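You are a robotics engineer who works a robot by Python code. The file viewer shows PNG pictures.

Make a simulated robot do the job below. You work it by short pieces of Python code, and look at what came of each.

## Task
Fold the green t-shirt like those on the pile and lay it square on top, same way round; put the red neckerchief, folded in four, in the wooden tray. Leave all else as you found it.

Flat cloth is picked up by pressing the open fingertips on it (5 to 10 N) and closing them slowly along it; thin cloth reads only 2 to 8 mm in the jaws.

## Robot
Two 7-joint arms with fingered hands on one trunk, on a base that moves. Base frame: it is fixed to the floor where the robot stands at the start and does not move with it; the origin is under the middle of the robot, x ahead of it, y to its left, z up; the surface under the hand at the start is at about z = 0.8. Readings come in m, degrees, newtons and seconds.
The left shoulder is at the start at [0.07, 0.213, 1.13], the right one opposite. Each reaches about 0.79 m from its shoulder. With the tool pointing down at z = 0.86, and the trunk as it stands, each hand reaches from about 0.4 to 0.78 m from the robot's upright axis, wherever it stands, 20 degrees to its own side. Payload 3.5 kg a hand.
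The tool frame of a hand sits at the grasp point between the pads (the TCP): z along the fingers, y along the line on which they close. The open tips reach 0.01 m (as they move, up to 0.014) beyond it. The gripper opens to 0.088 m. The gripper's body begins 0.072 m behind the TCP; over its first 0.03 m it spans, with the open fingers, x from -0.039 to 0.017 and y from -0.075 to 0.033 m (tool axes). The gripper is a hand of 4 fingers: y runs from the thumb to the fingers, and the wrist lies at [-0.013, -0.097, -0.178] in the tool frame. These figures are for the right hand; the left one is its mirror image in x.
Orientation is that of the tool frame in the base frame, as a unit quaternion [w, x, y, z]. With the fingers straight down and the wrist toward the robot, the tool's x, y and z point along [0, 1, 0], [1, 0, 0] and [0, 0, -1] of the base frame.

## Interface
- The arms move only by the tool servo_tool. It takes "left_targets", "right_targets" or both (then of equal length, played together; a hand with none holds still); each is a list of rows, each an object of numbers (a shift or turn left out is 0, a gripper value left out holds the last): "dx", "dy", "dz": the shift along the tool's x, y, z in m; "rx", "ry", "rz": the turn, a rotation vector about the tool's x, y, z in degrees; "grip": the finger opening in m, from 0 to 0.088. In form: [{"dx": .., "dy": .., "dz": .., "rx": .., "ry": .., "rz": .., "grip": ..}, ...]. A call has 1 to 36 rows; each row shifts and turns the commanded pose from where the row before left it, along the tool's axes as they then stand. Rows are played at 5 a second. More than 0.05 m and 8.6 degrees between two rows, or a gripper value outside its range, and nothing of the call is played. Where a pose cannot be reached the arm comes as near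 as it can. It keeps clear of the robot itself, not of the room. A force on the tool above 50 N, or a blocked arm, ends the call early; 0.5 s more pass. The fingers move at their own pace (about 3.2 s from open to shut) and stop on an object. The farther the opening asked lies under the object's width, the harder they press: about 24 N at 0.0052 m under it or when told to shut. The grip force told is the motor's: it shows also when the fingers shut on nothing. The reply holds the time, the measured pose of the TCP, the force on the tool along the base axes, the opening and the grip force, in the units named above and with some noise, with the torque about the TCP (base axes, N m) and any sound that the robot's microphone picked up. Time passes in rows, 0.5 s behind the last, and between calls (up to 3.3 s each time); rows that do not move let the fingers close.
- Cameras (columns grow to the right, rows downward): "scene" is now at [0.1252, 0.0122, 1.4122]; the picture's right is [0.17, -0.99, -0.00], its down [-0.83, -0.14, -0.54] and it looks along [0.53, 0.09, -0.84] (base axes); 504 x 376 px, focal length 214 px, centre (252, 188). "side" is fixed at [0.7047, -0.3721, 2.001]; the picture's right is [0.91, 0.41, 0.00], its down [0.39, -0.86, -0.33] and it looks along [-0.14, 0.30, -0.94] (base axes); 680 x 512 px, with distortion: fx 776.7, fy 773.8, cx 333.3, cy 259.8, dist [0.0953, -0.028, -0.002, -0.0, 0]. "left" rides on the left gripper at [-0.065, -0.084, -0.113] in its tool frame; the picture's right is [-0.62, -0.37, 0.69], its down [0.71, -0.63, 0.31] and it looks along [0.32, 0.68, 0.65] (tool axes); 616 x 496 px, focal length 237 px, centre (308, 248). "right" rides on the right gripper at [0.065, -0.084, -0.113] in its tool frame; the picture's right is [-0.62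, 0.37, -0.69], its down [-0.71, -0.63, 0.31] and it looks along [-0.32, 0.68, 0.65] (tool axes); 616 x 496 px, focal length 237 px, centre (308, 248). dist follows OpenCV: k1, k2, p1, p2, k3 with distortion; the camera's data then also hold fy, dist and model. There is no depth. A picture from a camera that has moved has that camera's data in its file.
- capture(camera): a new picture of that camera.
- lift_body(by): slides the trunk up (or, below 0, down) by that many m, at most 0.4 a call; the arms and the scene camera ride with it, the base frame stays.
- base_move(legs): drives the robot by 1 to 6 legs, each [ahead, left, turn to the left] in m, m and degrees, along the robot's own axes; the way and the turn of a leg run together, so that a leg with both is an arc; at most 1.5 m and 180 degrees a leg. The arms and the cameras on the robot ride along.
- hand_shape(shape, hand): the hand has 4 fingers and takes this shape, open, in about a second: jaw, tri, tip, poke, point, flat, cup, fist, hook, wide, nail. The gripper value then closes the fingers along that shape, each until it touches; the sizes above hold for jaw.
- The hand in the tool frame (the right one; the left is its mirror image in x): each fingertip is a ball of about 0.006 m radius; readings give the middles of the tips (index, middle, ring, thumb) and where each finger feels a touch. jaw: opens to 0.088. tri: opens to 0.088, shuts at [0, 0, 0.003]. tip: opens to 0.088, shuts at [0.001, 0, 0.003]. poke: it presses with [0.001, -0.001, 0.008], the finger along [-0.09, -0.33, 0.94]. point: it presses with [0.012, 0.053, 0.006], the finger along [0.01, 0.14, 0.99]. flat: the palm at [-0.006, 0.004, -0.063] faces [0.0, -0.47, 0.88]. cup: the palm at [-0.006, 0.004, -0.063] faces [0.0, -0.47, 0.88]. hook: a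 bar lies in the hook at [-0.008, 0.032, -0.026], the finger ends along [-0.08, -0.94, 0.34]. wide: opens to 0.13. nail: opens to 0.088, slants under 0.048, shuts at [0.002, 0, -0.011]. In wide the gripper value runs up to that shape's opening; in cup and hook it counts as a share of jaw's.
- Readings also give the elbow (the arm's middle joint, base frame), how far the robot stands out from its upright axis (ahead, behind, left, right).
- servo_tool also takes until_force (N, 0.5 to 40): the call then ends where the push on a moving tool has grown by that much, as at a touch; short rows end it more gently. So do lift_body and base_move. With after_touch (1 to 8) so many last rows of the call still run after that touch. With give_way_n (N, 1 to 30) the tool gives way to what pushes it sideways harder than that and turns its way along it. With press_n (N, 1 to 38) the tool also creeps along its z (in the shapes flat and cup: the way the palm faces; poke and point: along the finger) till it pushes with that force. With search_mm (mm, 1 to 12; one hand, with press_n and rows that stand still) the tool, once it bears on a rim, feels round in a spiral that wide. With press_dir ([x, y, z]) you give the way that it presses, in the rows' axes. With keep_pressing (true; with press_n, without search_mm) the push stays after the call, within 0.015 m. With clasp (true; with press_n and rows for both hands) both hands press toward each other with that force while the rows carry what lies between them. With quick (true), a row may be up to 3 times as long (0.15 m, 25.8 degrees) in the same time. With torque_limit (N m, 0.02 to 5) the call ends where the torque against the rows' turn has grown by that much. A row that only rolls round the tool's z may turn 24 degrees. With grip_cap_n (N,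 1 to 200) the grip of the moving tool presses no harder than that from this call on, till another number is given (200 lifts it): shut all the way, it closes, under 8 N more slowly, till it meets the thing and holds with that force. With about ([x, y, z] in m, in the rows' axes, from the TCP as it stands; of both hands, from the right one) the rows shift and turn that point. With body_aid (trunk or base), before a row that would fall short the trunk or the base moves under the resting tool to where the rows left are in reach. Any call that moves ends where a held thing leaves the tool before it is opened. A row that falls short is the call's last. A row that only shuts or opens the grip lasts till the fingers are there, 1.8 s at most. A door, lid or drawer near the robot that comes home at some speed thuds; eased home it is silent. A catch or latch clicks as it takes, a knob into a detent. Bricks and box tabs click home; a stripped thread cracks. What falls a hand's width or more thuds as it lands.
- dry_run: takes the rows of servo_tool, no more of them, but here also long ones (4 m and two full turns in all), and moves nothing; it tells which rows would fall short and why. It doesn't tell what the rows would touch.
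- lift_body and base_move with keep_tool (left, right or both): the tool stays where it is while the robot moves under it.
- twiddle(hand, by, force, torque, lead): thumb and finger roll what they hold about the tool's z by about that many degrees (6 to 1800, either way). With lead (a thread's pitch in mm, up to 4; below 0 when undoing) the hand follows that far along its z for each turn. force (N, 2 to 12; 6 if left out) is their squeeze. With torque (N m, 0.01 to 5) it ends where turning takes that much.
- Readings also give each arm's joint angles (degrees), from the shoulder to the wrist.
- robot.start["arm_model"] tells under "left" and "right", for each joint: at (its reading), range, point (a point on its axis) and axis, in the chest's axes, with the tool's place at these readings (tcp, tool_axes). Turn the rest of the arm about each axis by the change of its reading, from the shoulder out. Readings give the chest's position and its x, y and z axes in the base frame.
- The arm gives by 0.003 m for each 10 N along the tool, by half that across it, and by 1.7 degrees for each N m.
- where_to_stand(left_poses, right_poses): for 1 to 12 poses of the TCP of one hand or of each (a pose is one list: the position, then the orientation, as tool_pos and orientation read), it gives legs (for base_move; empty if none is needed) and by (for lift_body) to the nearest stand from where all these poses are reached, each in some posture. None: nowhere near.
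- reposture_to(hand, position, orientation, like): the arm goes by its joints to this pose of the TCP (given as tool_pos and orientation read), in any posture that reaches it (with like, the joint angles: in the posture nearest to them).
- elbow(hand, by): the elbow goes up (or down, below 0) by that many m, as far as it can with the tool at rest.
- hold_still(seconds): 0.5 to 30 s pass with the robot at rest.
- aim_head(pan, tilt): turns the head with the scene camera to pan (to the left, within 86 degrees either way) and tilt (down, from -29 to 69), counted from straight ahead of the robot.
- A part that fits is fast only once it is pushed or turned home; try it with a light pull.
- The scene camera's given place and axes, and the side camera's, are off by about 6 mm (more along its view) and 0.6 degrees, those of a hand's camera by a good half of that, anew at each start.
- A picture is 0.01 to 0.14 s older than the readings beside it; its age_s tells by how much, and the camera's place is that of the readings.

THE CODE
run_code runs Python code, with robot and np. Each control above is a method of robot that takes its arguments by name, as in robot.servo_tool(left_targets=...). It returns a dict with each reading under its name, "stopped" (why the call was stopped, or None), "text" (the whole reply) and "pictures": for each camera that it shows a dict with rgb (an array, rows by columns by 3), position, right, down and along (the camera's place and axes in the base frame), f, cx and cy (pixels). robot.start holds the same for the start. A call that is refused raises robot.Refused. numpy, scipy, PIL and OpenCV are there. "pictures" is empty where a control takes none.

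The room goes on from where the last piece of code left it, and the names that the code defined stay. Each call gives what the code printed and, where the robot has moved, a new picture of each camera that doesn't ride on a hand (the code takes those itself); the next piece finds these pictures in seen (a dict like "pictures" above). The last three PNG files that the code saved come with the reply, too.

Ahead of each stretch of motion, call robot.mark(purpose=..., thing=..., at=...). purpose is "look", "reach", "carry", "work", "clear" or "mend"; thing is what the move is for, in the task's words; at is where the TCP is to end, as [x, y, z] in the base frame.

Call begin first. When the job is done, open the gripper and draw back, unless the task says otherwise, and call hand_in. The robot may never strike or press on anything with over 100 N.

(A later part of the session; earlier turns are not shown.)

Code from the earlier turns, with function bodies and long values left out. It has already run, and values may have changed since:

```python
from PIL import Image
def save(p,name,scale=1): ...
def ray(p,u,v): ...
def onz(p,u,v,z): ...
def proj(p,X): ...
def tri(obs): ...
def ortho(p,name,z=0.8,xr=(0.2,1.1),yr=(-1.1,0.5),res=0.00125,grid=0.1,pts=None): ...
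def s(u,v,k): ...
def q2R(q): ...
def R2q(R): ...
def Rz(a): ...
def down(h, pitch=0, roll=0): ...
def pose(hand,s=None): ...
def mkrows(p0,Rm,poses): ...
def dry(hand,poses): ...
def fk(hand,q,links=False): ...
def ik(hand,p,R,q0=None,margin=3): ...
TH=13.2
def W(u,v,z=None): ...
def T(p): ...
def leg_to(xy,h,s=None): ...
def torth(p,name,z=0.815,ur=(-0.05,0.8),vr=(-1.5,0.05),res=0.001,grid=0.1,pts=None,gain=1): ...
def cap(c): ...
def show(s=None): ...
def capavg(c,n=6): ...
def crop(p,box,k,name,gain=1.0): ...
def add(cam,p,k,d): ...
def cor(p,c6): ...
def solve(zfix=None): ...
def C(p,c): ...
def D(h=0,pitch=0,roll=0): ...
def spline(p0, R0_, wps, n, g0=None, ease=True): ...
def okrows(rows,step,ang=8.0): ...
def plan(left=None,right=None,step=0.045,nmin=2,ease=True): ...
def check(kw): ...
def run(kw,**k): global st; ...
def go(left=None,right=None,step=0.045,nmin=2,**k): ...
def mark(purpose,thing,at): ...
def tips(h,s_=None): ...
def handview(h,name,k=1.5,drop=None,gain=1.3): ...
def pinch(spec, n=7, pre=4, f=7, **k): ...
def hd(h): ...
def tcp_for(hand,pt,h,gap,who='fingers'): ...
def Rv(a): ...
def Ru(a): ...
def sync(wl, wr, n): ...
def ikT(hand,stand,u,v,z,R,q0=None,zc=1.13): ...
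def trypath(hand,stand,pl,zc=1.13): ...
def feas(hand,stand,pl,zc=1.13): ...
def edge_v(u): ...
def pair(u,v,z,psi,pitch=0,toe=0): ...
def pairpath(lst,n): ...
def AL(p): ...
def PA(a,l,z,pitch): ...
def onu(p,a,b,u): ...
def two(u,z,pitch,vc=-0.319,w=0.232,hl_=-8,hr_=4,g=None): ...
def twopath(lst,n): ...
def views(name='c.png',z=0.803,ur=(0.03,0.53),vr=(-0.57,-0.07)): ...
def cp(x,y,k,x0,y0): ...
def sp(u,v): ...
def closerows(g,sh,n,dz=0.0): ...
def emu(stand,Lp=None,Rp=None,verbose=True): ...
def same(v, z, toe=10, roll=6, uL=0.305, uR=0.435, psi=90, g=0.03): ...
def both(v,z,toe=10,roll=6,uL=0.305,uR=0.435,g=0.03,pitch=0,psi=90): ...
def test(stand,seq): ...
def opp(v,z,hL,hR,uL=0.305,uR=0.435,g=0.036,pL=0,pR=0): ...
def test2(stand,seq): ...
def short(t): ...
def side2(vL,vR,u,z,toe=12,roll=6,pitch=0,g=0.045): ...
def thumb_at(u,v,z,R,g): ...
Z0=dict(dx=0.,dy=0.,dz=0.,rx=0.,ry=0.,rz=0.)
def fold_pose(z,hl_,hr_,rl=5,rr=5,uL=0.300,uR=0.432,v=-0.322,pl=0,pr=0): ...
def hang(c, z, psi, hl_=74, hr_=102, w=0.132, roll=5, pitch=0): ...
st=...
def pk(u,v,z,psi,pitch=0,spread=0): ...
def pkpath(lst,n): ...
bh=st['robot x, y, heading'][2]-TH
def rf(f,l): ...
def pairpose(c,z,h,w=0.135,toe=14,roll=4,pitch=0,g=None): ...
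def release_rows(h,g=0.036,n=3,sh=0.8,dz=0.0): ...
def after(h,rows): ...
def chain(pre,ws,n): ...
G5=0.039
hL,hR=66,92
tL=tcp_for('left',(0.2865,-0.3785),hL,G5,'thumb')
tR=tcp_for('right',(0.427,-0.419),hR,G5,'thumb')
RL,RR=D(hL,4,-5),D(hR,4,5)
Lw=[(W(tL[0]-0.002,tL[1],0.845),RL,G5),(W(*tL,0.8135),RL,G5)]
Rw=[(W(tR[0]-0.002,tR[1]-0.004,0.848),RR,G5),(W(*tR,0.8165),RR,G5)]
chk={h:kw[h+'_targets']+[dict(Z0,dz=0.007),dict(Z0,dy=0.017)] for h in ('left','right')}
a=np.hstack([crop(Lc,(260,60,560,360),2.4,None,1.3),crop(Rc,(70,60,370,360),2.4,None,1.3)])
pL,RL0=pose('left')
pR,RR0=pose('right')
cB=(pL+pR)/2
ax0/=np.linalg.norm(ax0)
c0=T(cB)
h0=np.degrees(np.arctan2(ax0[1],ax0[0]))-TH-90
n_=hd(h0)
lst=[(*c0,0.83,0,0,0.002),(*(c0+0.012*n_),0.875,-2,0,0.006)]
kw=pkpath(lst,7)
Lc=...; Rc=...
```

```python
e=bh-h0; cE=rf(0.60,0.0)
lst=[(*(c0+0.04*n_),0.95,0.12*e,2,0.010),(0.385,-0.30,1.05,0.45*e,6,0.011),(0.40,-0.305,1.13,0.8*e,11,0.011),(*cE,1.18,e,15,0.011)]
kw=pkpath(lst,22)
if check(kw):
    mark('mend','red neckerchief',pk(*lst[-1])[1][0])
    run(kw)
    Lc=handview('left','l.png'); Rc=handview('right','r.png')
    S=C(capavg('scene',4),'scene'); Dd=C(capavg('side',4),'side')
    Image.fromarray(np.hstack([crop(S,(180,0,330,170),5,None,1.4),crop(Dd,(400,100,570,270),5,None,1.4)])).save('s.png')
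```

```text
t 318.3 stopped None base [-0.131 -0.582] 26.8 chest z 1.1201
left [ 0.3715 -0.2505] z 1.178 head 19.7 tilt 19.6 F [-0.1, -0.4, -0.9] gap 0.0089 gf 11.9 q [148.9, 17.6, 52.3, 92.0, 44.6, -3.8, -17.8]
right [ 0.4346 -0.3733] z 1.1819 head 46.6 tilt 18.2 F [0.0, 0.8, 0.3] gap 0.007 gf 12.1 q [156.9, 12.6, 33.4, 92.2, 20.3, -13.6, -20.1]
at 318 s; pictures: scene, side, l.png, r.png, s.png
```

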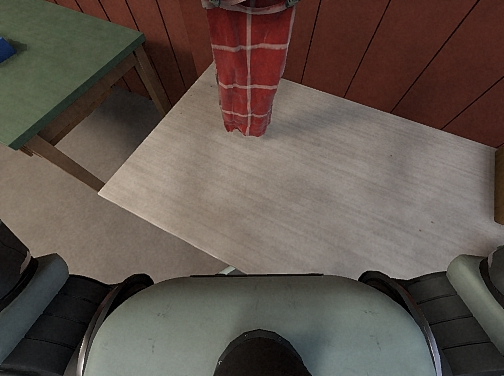

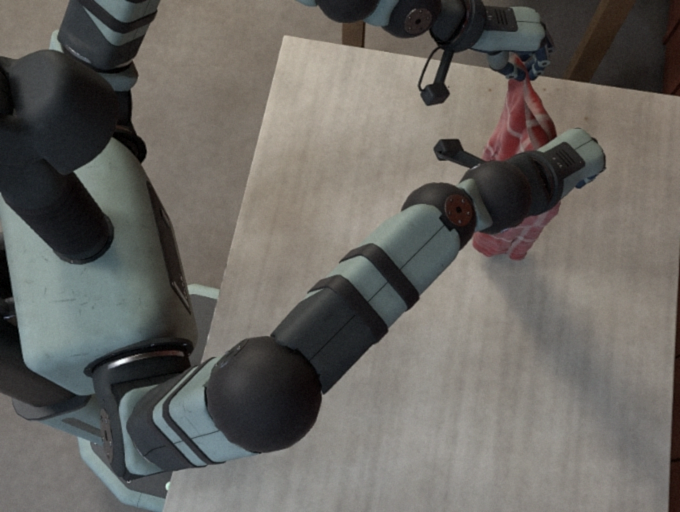

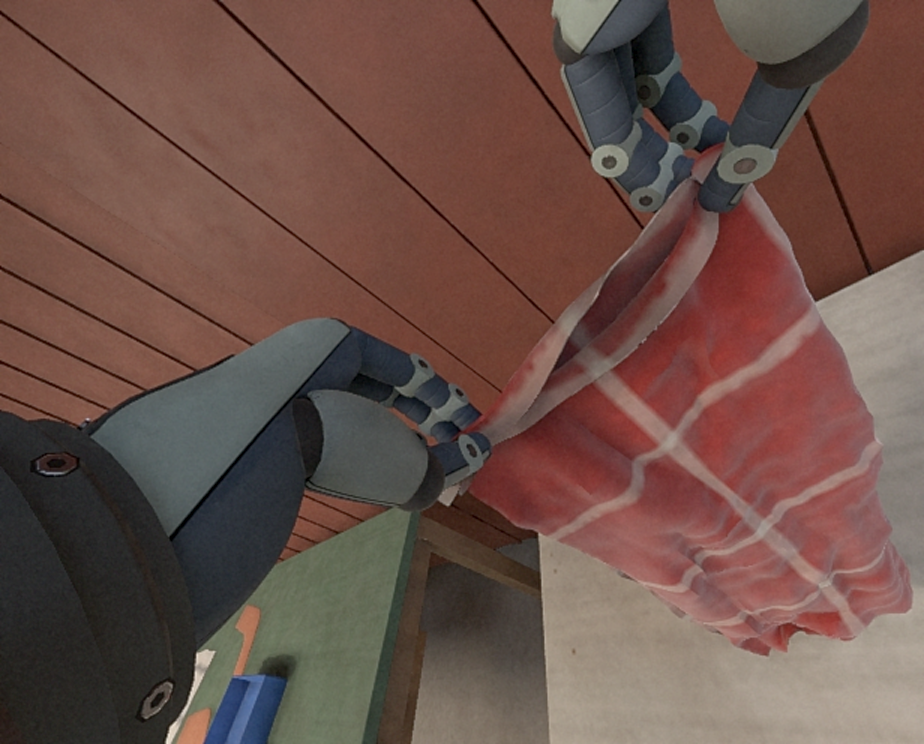

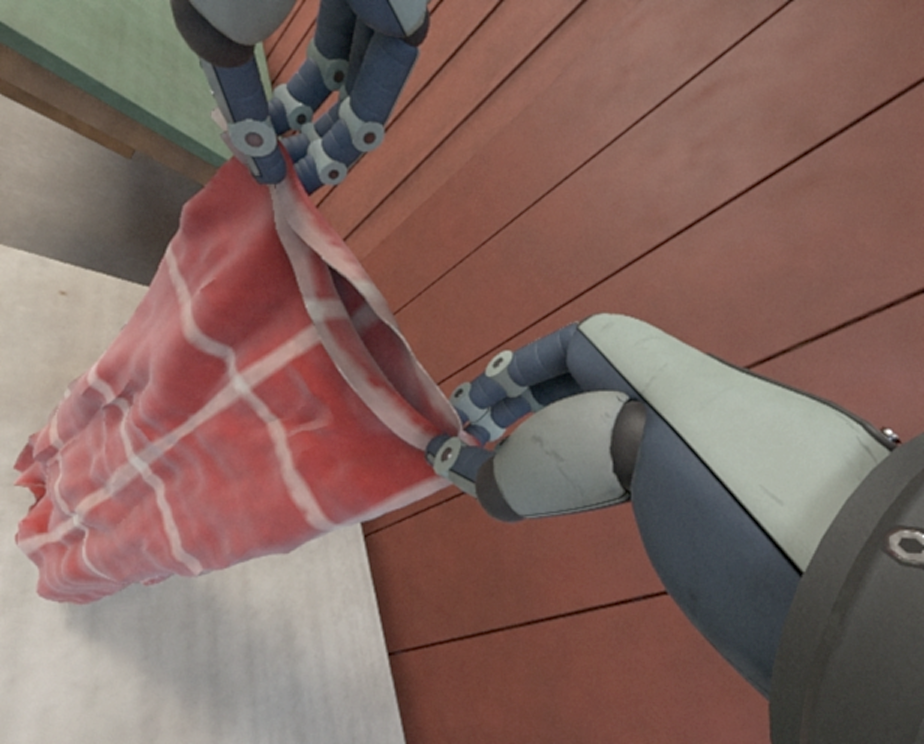

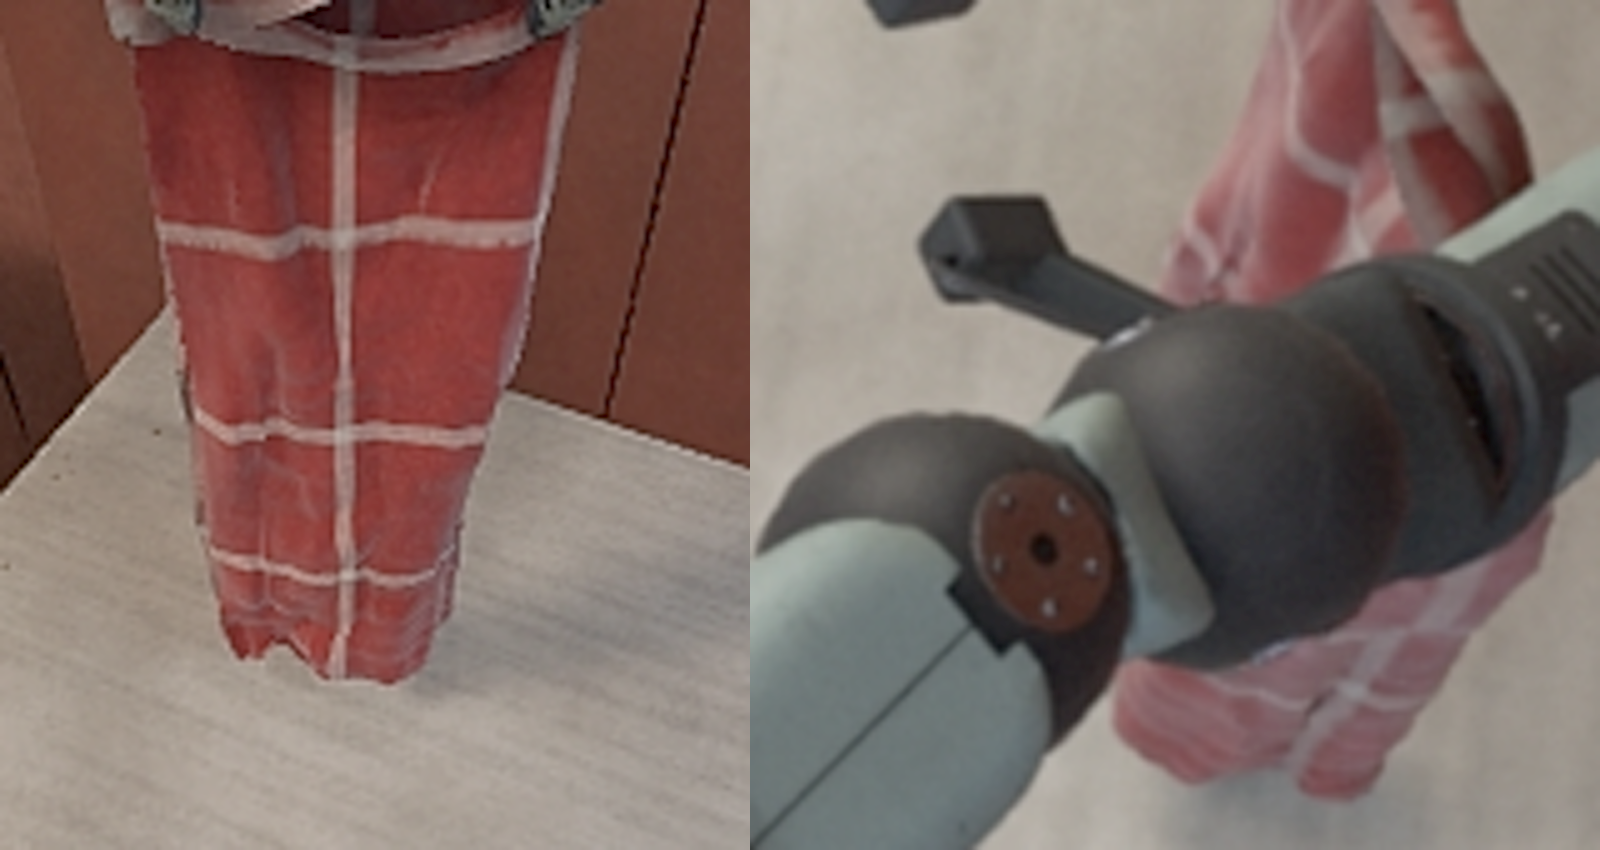

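```python
Lc=C(capavg('left',3),'left'); Rc=C(capavg('right',3),'right')
for nm,s_,l_,r_ in (('bottom',(247.4,135.6),(857,632),(17,547)),('3/4',(249.4,115.4),(826,585),(78,520)),('mid',(248.8,86.6),(764,527),(133,460)),('1/4',(248.6,48),(670,442),(235,378))):
    X,r=tri([(S,*s_),(Lc,l_[0]/1.5,l_[1]/1.5),(Rc,r_[0]/1.5,r_[1]/1.5)]); print(nm,np.round(T(X),3),round(X[2],3),r)
def pkh(u,v,z,hh,pitch,sp=0.011): return pk(u,v,z,hh-h0,pitch,sp)
for stand in [(-0.13,-1.08,-10),(-0.14,-1.08,-10),(-0.13,-1.08,-5),(-0.13,-1.08,-14)]:
    seq=[(0.385,-1.195,1.22,0,15),(0.385,-1.195,1.15,0,12),(0.50,-1.195,1.10,0,15),(0.60,-1.195,1.05,0,20),(0.66,-1.195,1.02,0,24),(0.66,-1.195,0.96,0,24),(0.57,-1.195,0.90,0,10),(0.49,-1.195,0.83,0,-4)]
    ps=[pkh(*a) for a in seq]
    print(stand,short(emu(stand,[p[0] for p in ps],[p[1] for p in ps])))
print(st['stands out'])
```

```text
bottom [ 0.371 -0.305] 0.824 [0.0032, 0.0041, 0.0034]
3/4 [ 0.383 -0.311] 0.906 [0.0009, 0.0024, 0.0022]
mid [ 0.384 -0.309] 1.006 [0.0016, 0.0027, 0.0026]
1/4 [ 0.395 -0.303] 1.096 [0.0027, 0.002, 0.002]
(-0.13, -1.08, -10) right : row 5, 6 (row 5: the arm is stretched; short by 0.016 m and 1.0 degrees
(-0.14, -1.08, -10) right : row 5, 6, 7 (row 5: the arm is stretched; short by 0.029 m and 2.0 degrees
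(-0.13, -1.08, -5) OK
(-0.13, -1.08, -14) right : row 5, 6, 7 (row 5: the arm is stretched; short by 0.037 m and 2.0 degrees
[0.64, 0.26, 0.35, 0.33]
at 318 s; pictures: scene, side
```

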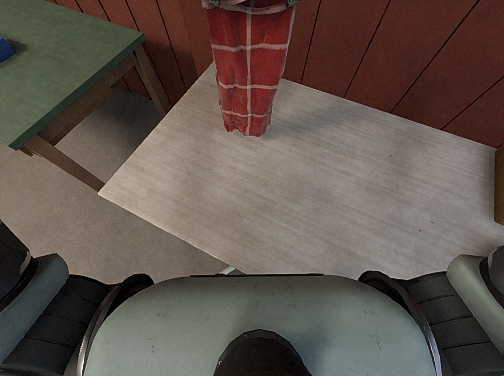

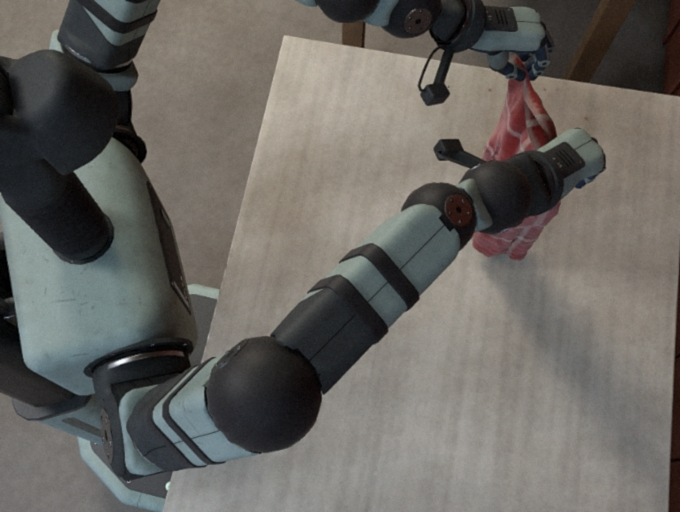

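```python
def to_here(stand,u,v):
    d=np.array([u-stand[0],v-stand[1]]); return rf(d@hd(stand[2]),d@hd(stand[2]+90))
stand=(-0.13,-1.08,-5)
cN=to_here(stand,0.39,-1.19); hN=bh+5
ps=[pkh(*((cE+cN)/2),1.225,bh+2.5,16),pkh(*cN,1.25,hN,17)]
kw=sync([p[0] for p in ps],[p[1] for p in ps],9)
if check(kw):
    mark('carry','red neckerchief',pkh(0.39,-1.19,1.25,0,17)[1][0])
    run(kw)
    l1=leg_to(W(-0.158,-0.83,0)[:2],TH+11)
    fake={'robot x, y, heading':[*W(-0.158,-0.83,0)[:2],TH+11]}
    l2=leg_to(W(stand[0],stand[1],0)[:2],TH+stand[2],fake); print(l1,l2)
    st=robot.base_move(legs=[l1,l2]); show()
    S=C(capavg('scene',4),'scene'); crop(S,(180,0,400,200),4,'s.png',1.4)
    Lc=handview('left','l.png'); Rc=handview('right','r.png')
```

```text
t 320.9 stopped None base [-0.131 -0.582] 26.8 chest z 1.1195
left [ 0.3338 -0.3433] z 1.2479 head 24.2 tilt 20.7 F [-0.1, -0.6, -0.7] gap 0.0089 gf 11.7 q [160.8, 7.1, 60.3, 90.9, 56.9, -13.1, -5.1]
right [ 0.4061 -0.4605] z 1.2518 head 52.1 tilt 20.5 F [-0.4, 0.9, 0.6] gap 0.007 gf 12.3 q [170.1, 28.8, 35.4, 99.4, 25.9, -22.4, -32.2]
[-0.10651947542284292, -0.2264515342312805, -15.8] [0.014926089291653306, -0.2519406115203594, -16.0]
t 324.8 stopped None base [-0.13  -1.076] -5.6 chest z 1.1194
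left [ 0.3903 -1.1264] z 1.2477 head -8.2 tilt 20.8 F [-0.3, -0.4, -0.7] gap 0.0089 gf 12.1 q [160.8, 7.0, 60.4, 91.0, 57.0, -13.1, -5.0]
right [ 0.3889 -1.264 ] z 1.2511 head 19.6 tilt 20.4 F [0.3, 0.4, 0.6] gap 0.0059 gf 12.2 q [170.0, 28.7, 35.4, 99.3, 25.9, -22.5, -32.3]
at 326 s; pictures: scene, side, s.png, l.png, r.png
```

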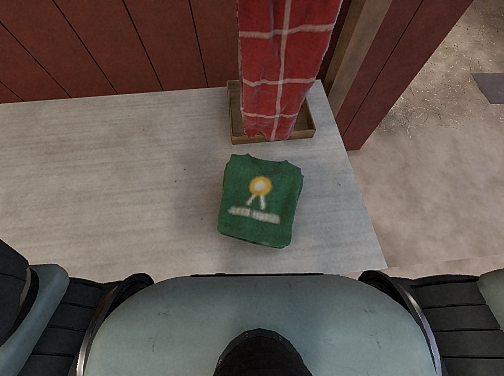

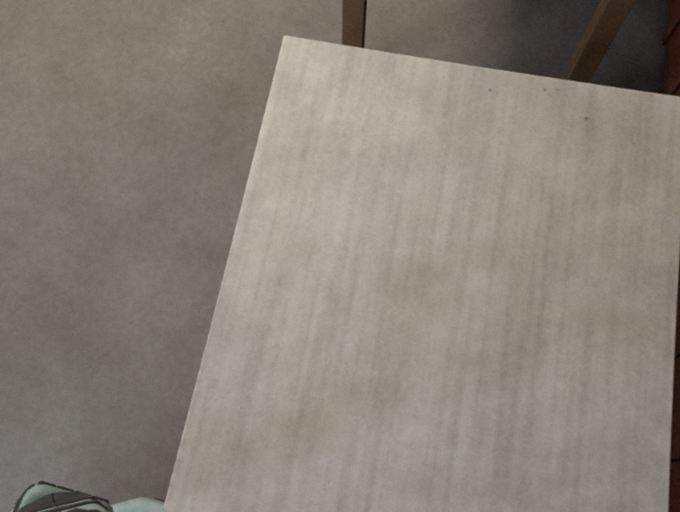

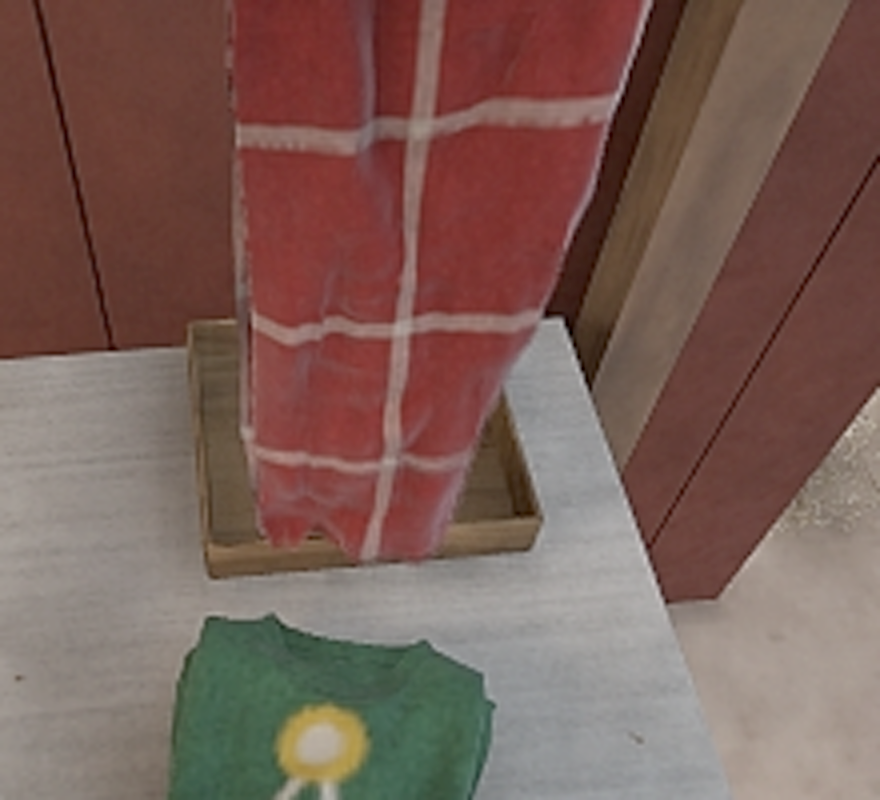

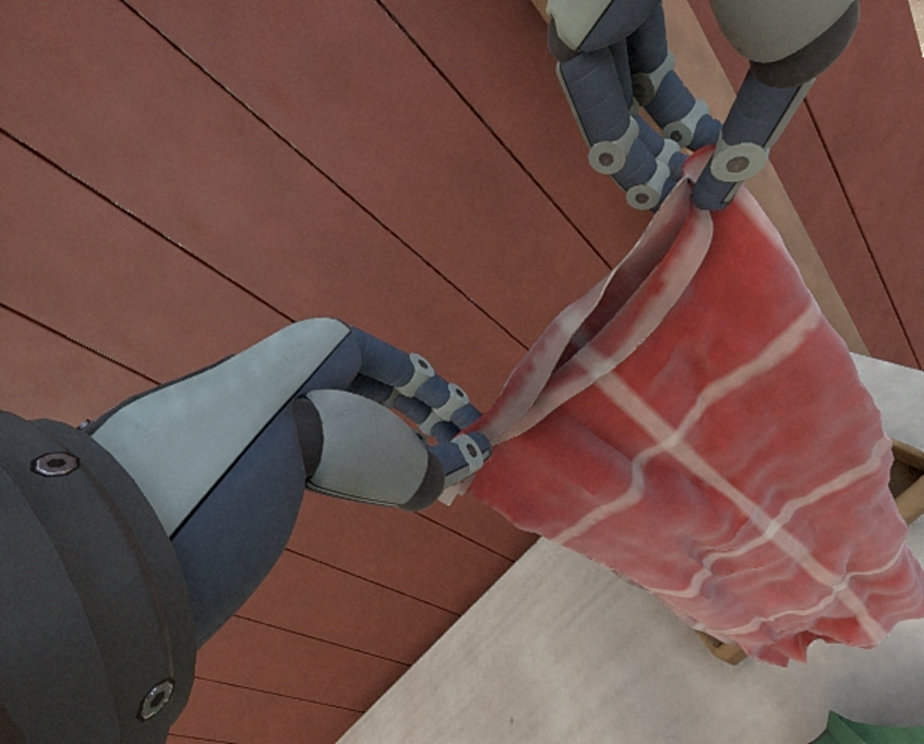

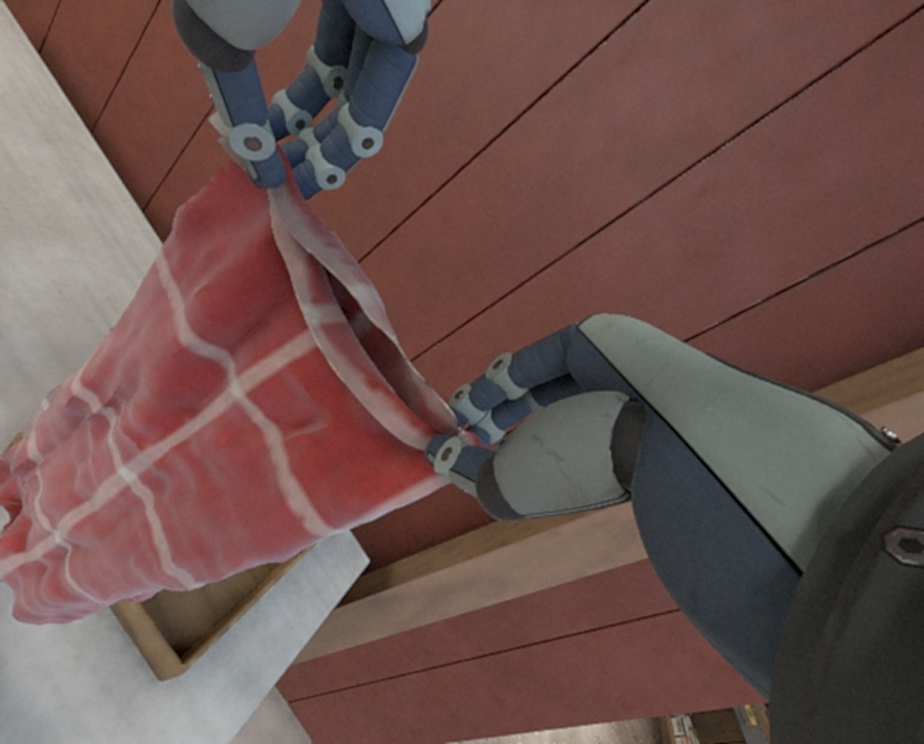

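```python
S=C(capavg('scene',6),'scene'); Rc=C(capavg('right',3),'right')
crop(S,(220,70,330,155),10,'s.png',1.5)
f=lambda x,y:(180+(x+.5)/4-.5,(y+.5)/4-.5)
for nm,q in (('NLb',(210,578)),('NRb',(534,549))): print(nm,np.round(T(onz(S,*f(*q),0.801)),3))
for z in (0.845,0.85,0.855,0.86):
    print(z,[np.round(T(onz(S,*f(*q),z)),3).tolist() for q in ((206,545),(543,517),(188,322))])
X,r=tri([(S,*f(543,517)),(Rc,186/1.5,668/1.5)]); print(np.round(T(X),3),X[2],r)
print(np.round(T(onz(Rc,162/1.5,680/1.5,0.801)),3))
torth(S,'c.png',z=0.852,ur=(0.28,0.78),vr=(-1.42,-0.98),res=0.0006,grid=0.05,gain=1.4);
```

```text
NLb [ 0.431 -1.063]
NRb [ 0.432 -1.341]
0.845 [[0.43, -1.063], [0.429, -1.336], [0.688, -1.063]]
0.85 [[0.426, -1.064], [0.425, -1.334], [0.682, -1.063]]
0.855 [[0.422, -1.064], [0.421, -1.332], [0.675, -1.063]]
0.86 [[0.418, -1.064], [0.417, -1.329], [0.669, -1.064]]
[ 0.433 -1.339] 0.8399659155642796 [0.0009, 0.0009]
[ 0.427 -1.34 ]
at 326 s; pictures: s.png, c.png
```

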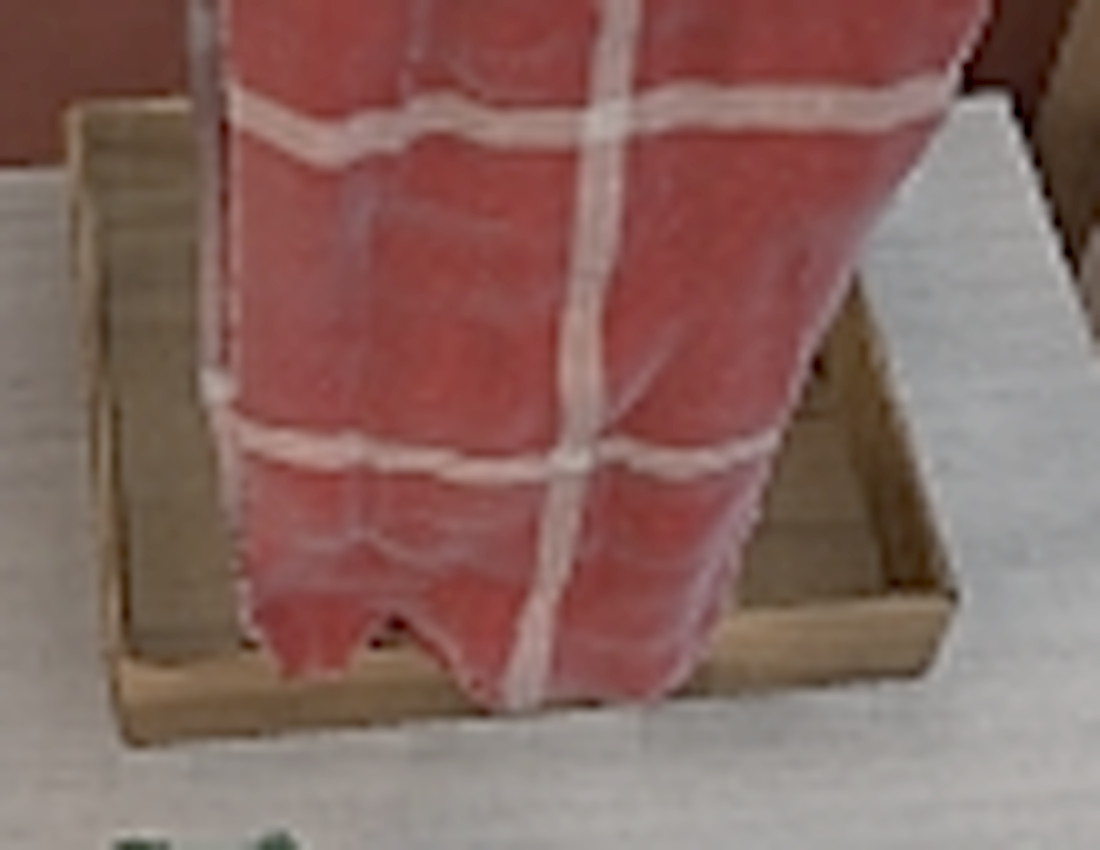

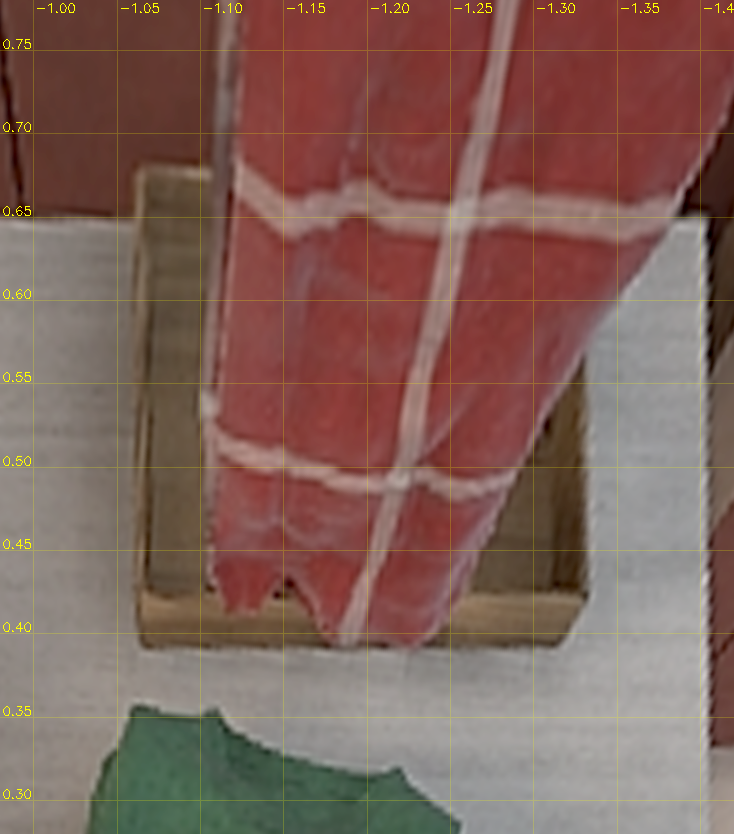

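```python
for nm,q in (('nearmost',(473,240)),('near lobe',(488,256)),('valley',(509,252)),('far lobe',(518,259)),('farmost',(527,252))):
    d=T(onz(Dd,*q,0.83))-np.array([0.403,-0.312]); print(nm,round(d@hd(26.8),3),round(d@hd(116.8),3))
print(np.round((T(pose('left')[0])+T(pose('right')[0]))/2,4))
```

```text
nearmost -0.029 -0.009
near lobe -0.015 -0.042
valley 0.019 -0.044
far lobe 0.029 -0.059
farmost 0.047 -0.052
[ 0.3896 -1.1952]
at 326 s; pictures: none, as the robot has not moved
```

```python
def hp(lst,n):
    ps=[pkh(*a) for a in lst]; return sync([p[0] for p in ps],[p[1] for p in ps],n)
vc=-1.197
lst=[(0.380,vc,1.215,0,15),(0.379,vc,1.178,0,13),(0.40,vc,1.163,0,13),(0.445,vc,1.152,0,14),(0.50,vc,1.122,0,16),(0.55,vc,1.078,0,18),(0.595,vc,1.048,0,20)]
kw=hp(lst,24)
if check(kw):
    mark('carry','red neckerchief',pkh(*lst[-1])[1][0])
    run(kw)
    S=C(capavg('scene',5),'scene'); crop(S,(210,30,340,160),7,'s.png',1.5)
    Lc=handview('left','l.png'); Rc=handview('right','r.png')
```

```text
t 332.0 stopped None base [-0.13  -1.076] -5.6 chest z 1.1197
left [ 0.5966 -1.1268] z 1.0455 head -7.9 tilt 24.0 F [-0.3, -0.3, -0.6] gap 0.0089 gf 12.1 q [123.2, -2.7, 40.8, 63.1, 32.8, 5.8, -14.8]
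right [ 0.596  -1.2635] z 1.0506 head 21.1 tilt 22.8 F [0.5, 0.5, 0.1] gap 0.0044 gf 12.5 q [120.3, 18.9, 43.0, 63.3, 13.0, -9.0, -50.0]
at 332 s; pictures: scene, side, s.png, l.png, r.png
```

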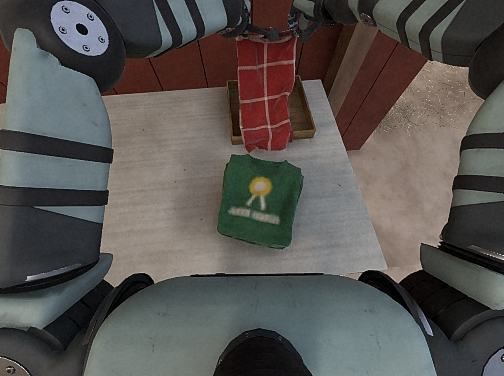

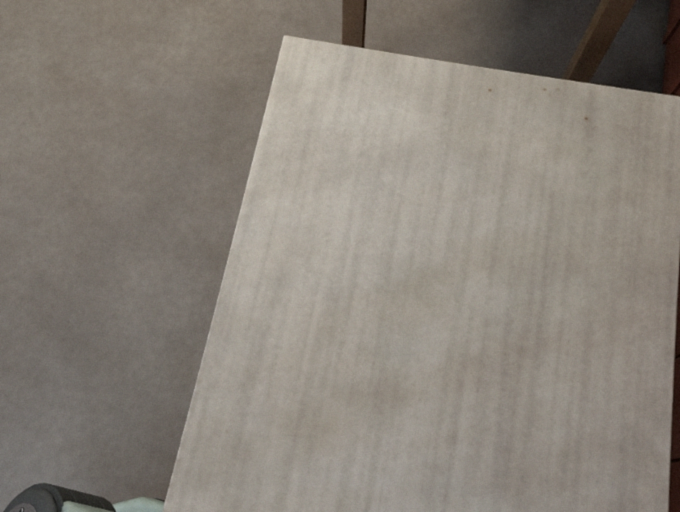

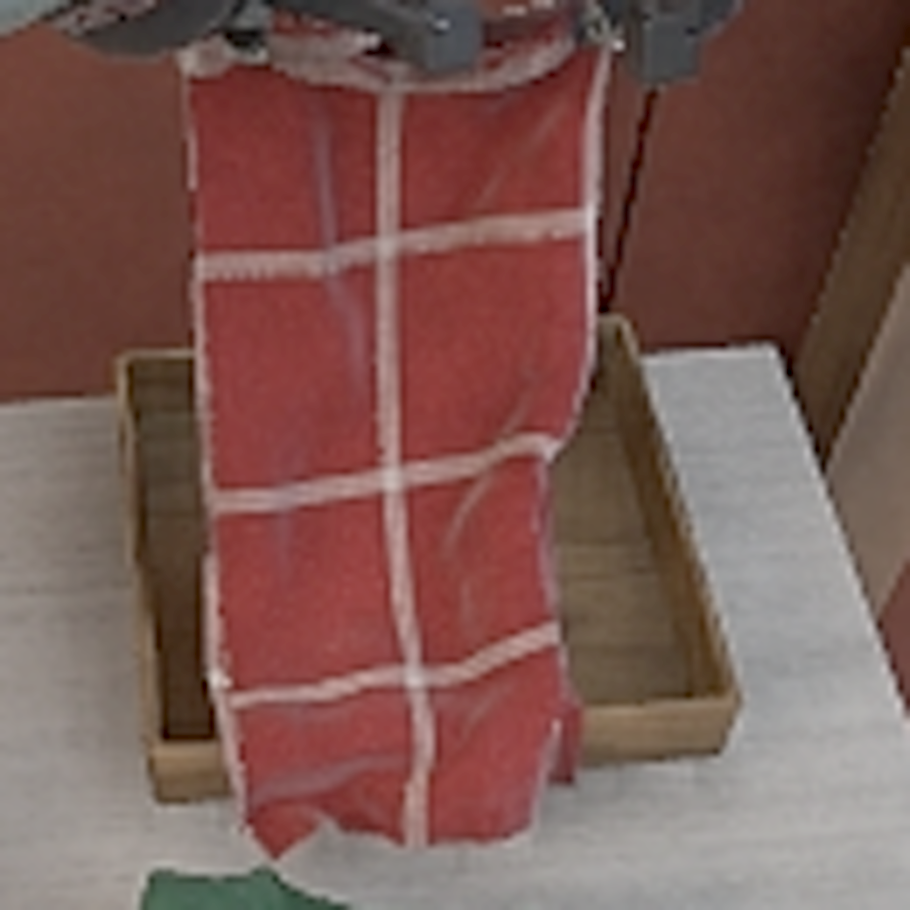

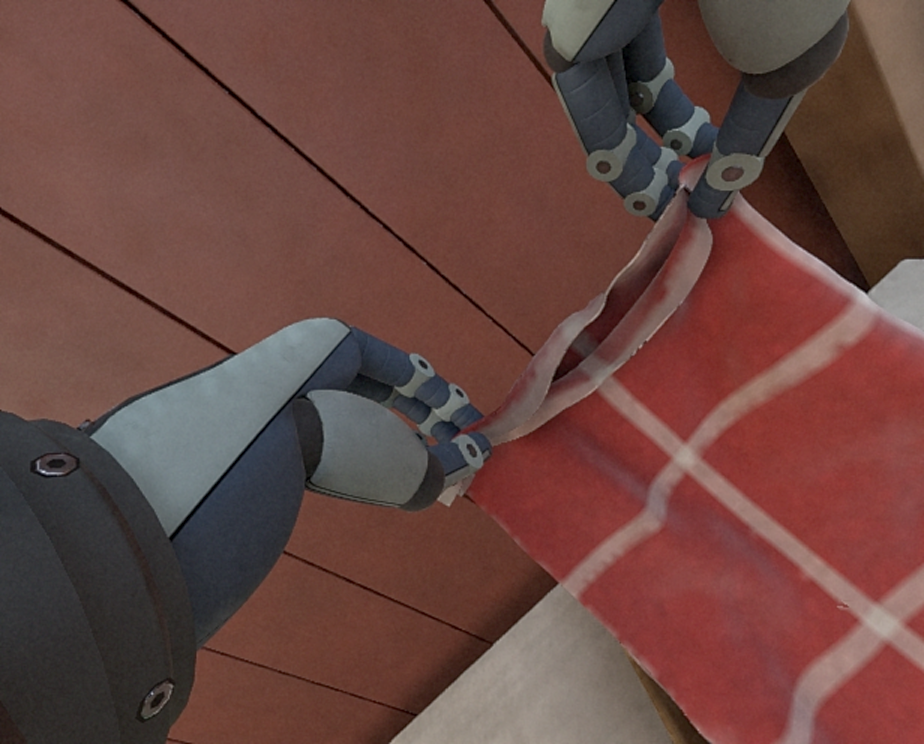

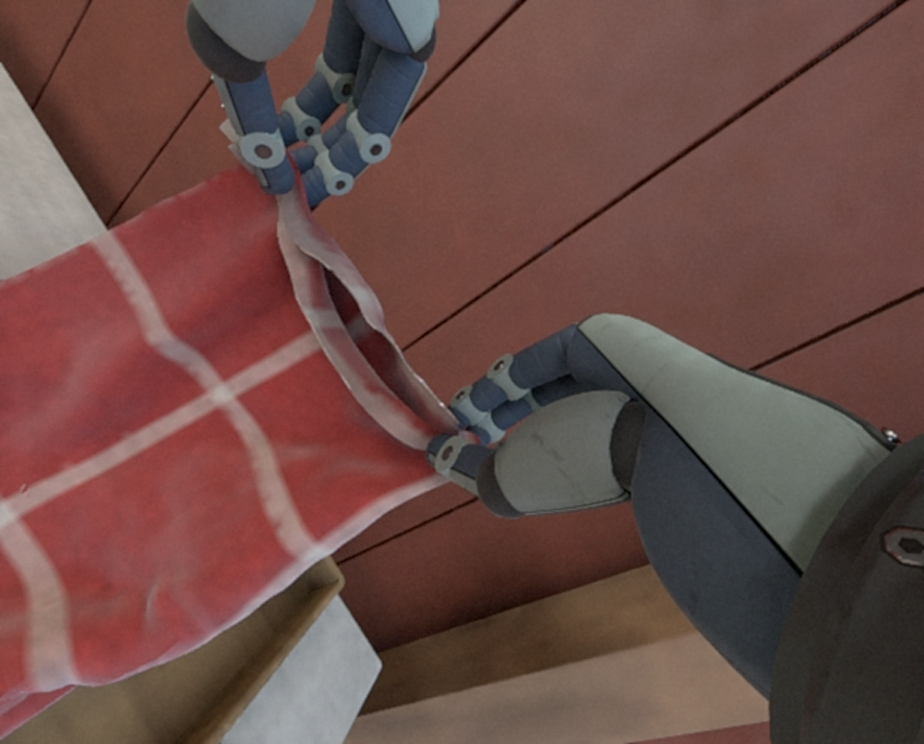

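```python
vc=-1.202
lst=[(0.625,-1.200,1.043,0,23),(0.655,vc,1.037,0,26)]
kw=hp(lst,8)
if check(kw):
    mark('carry','red neckerchief',pkh(*lst[-1])[1][0])
    run(kw)
    S=C(capavg('scene',5),'scene'); crop(S,(210,30,340,160),7,'s.png',1.5)
    Lc=handview('left','l.png'); Rc=handview('right','r.png')
```

```text
t 334.9 stopped None base [-0.13  -1.076] -5.6 chest z 1.1197
left [ 0.654  -1.1338] z 1.036 head -8.0 tilt 29.6 F [-0.3, -0.3, -0.8] gap 0.0089 gf 12.2 q [111.4, -9.3, 35.5, 40.0, 26.5, 2.4, -19.8]
right [ 0.655  -1.2712] z 1.0398 head 21.6 tilt 28.8 F [0.7, 1.0, 0.9] gap 0.0044 gf 11.8 q [107.9, 11.2, 42.8, 39.1, 5.2, -14.5, -51.9]
at 336 s; pictures: scene, side, s.png, l.png, r.png
```

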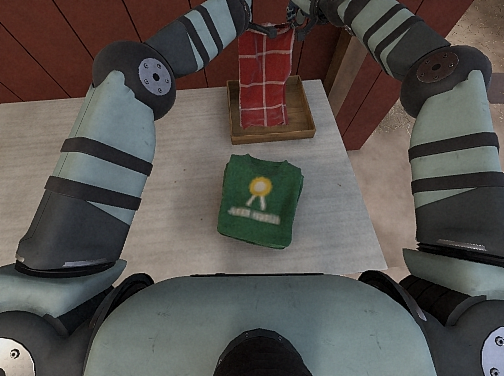

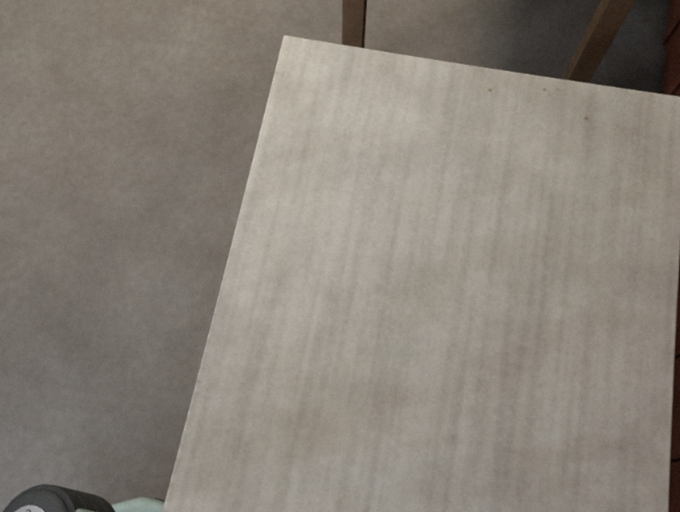

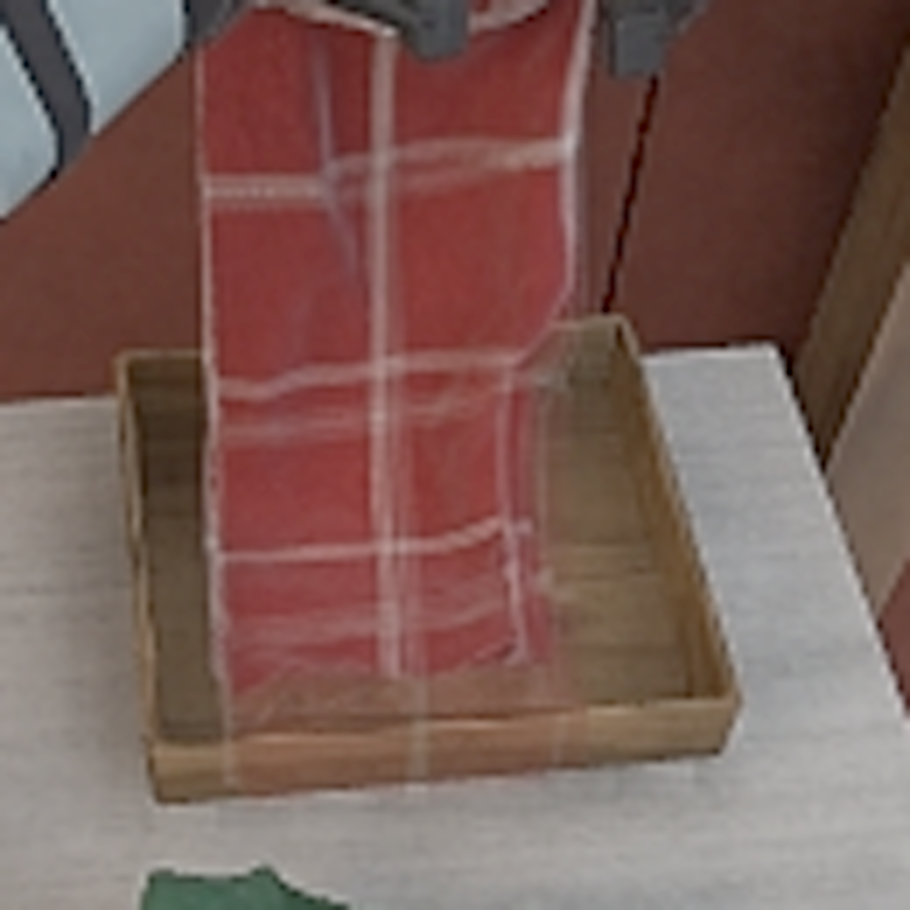

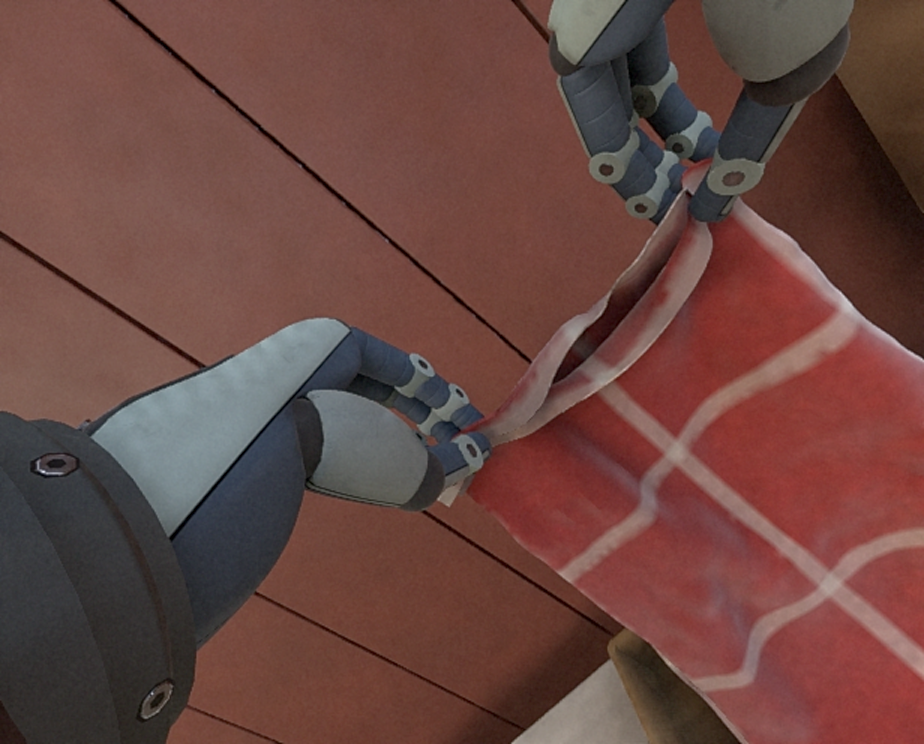

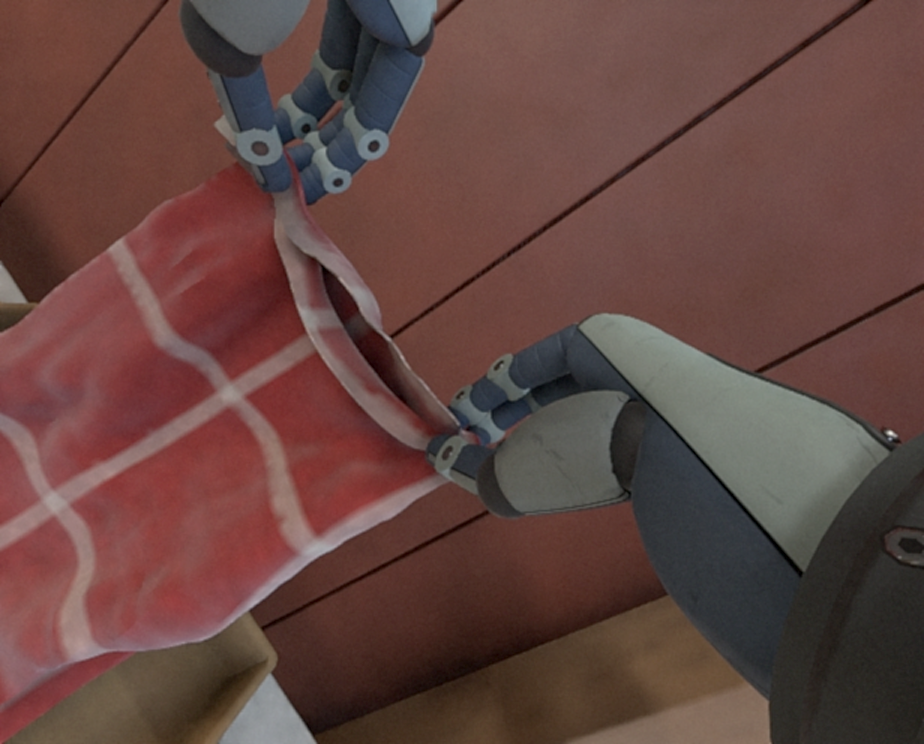

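```python
S=C(capavg('scene',6),'scene'); crop(S,(215,55,325,150),10,'s.png',1.5)
torth(S,'c.png',z=0.811,ur=(0.40,0.76),vr=(-1.38,-1.02),res=0.0004,grid=0.02,gain=1.5);
```

```text
at 336 s; pictures: s.png, c.png
```

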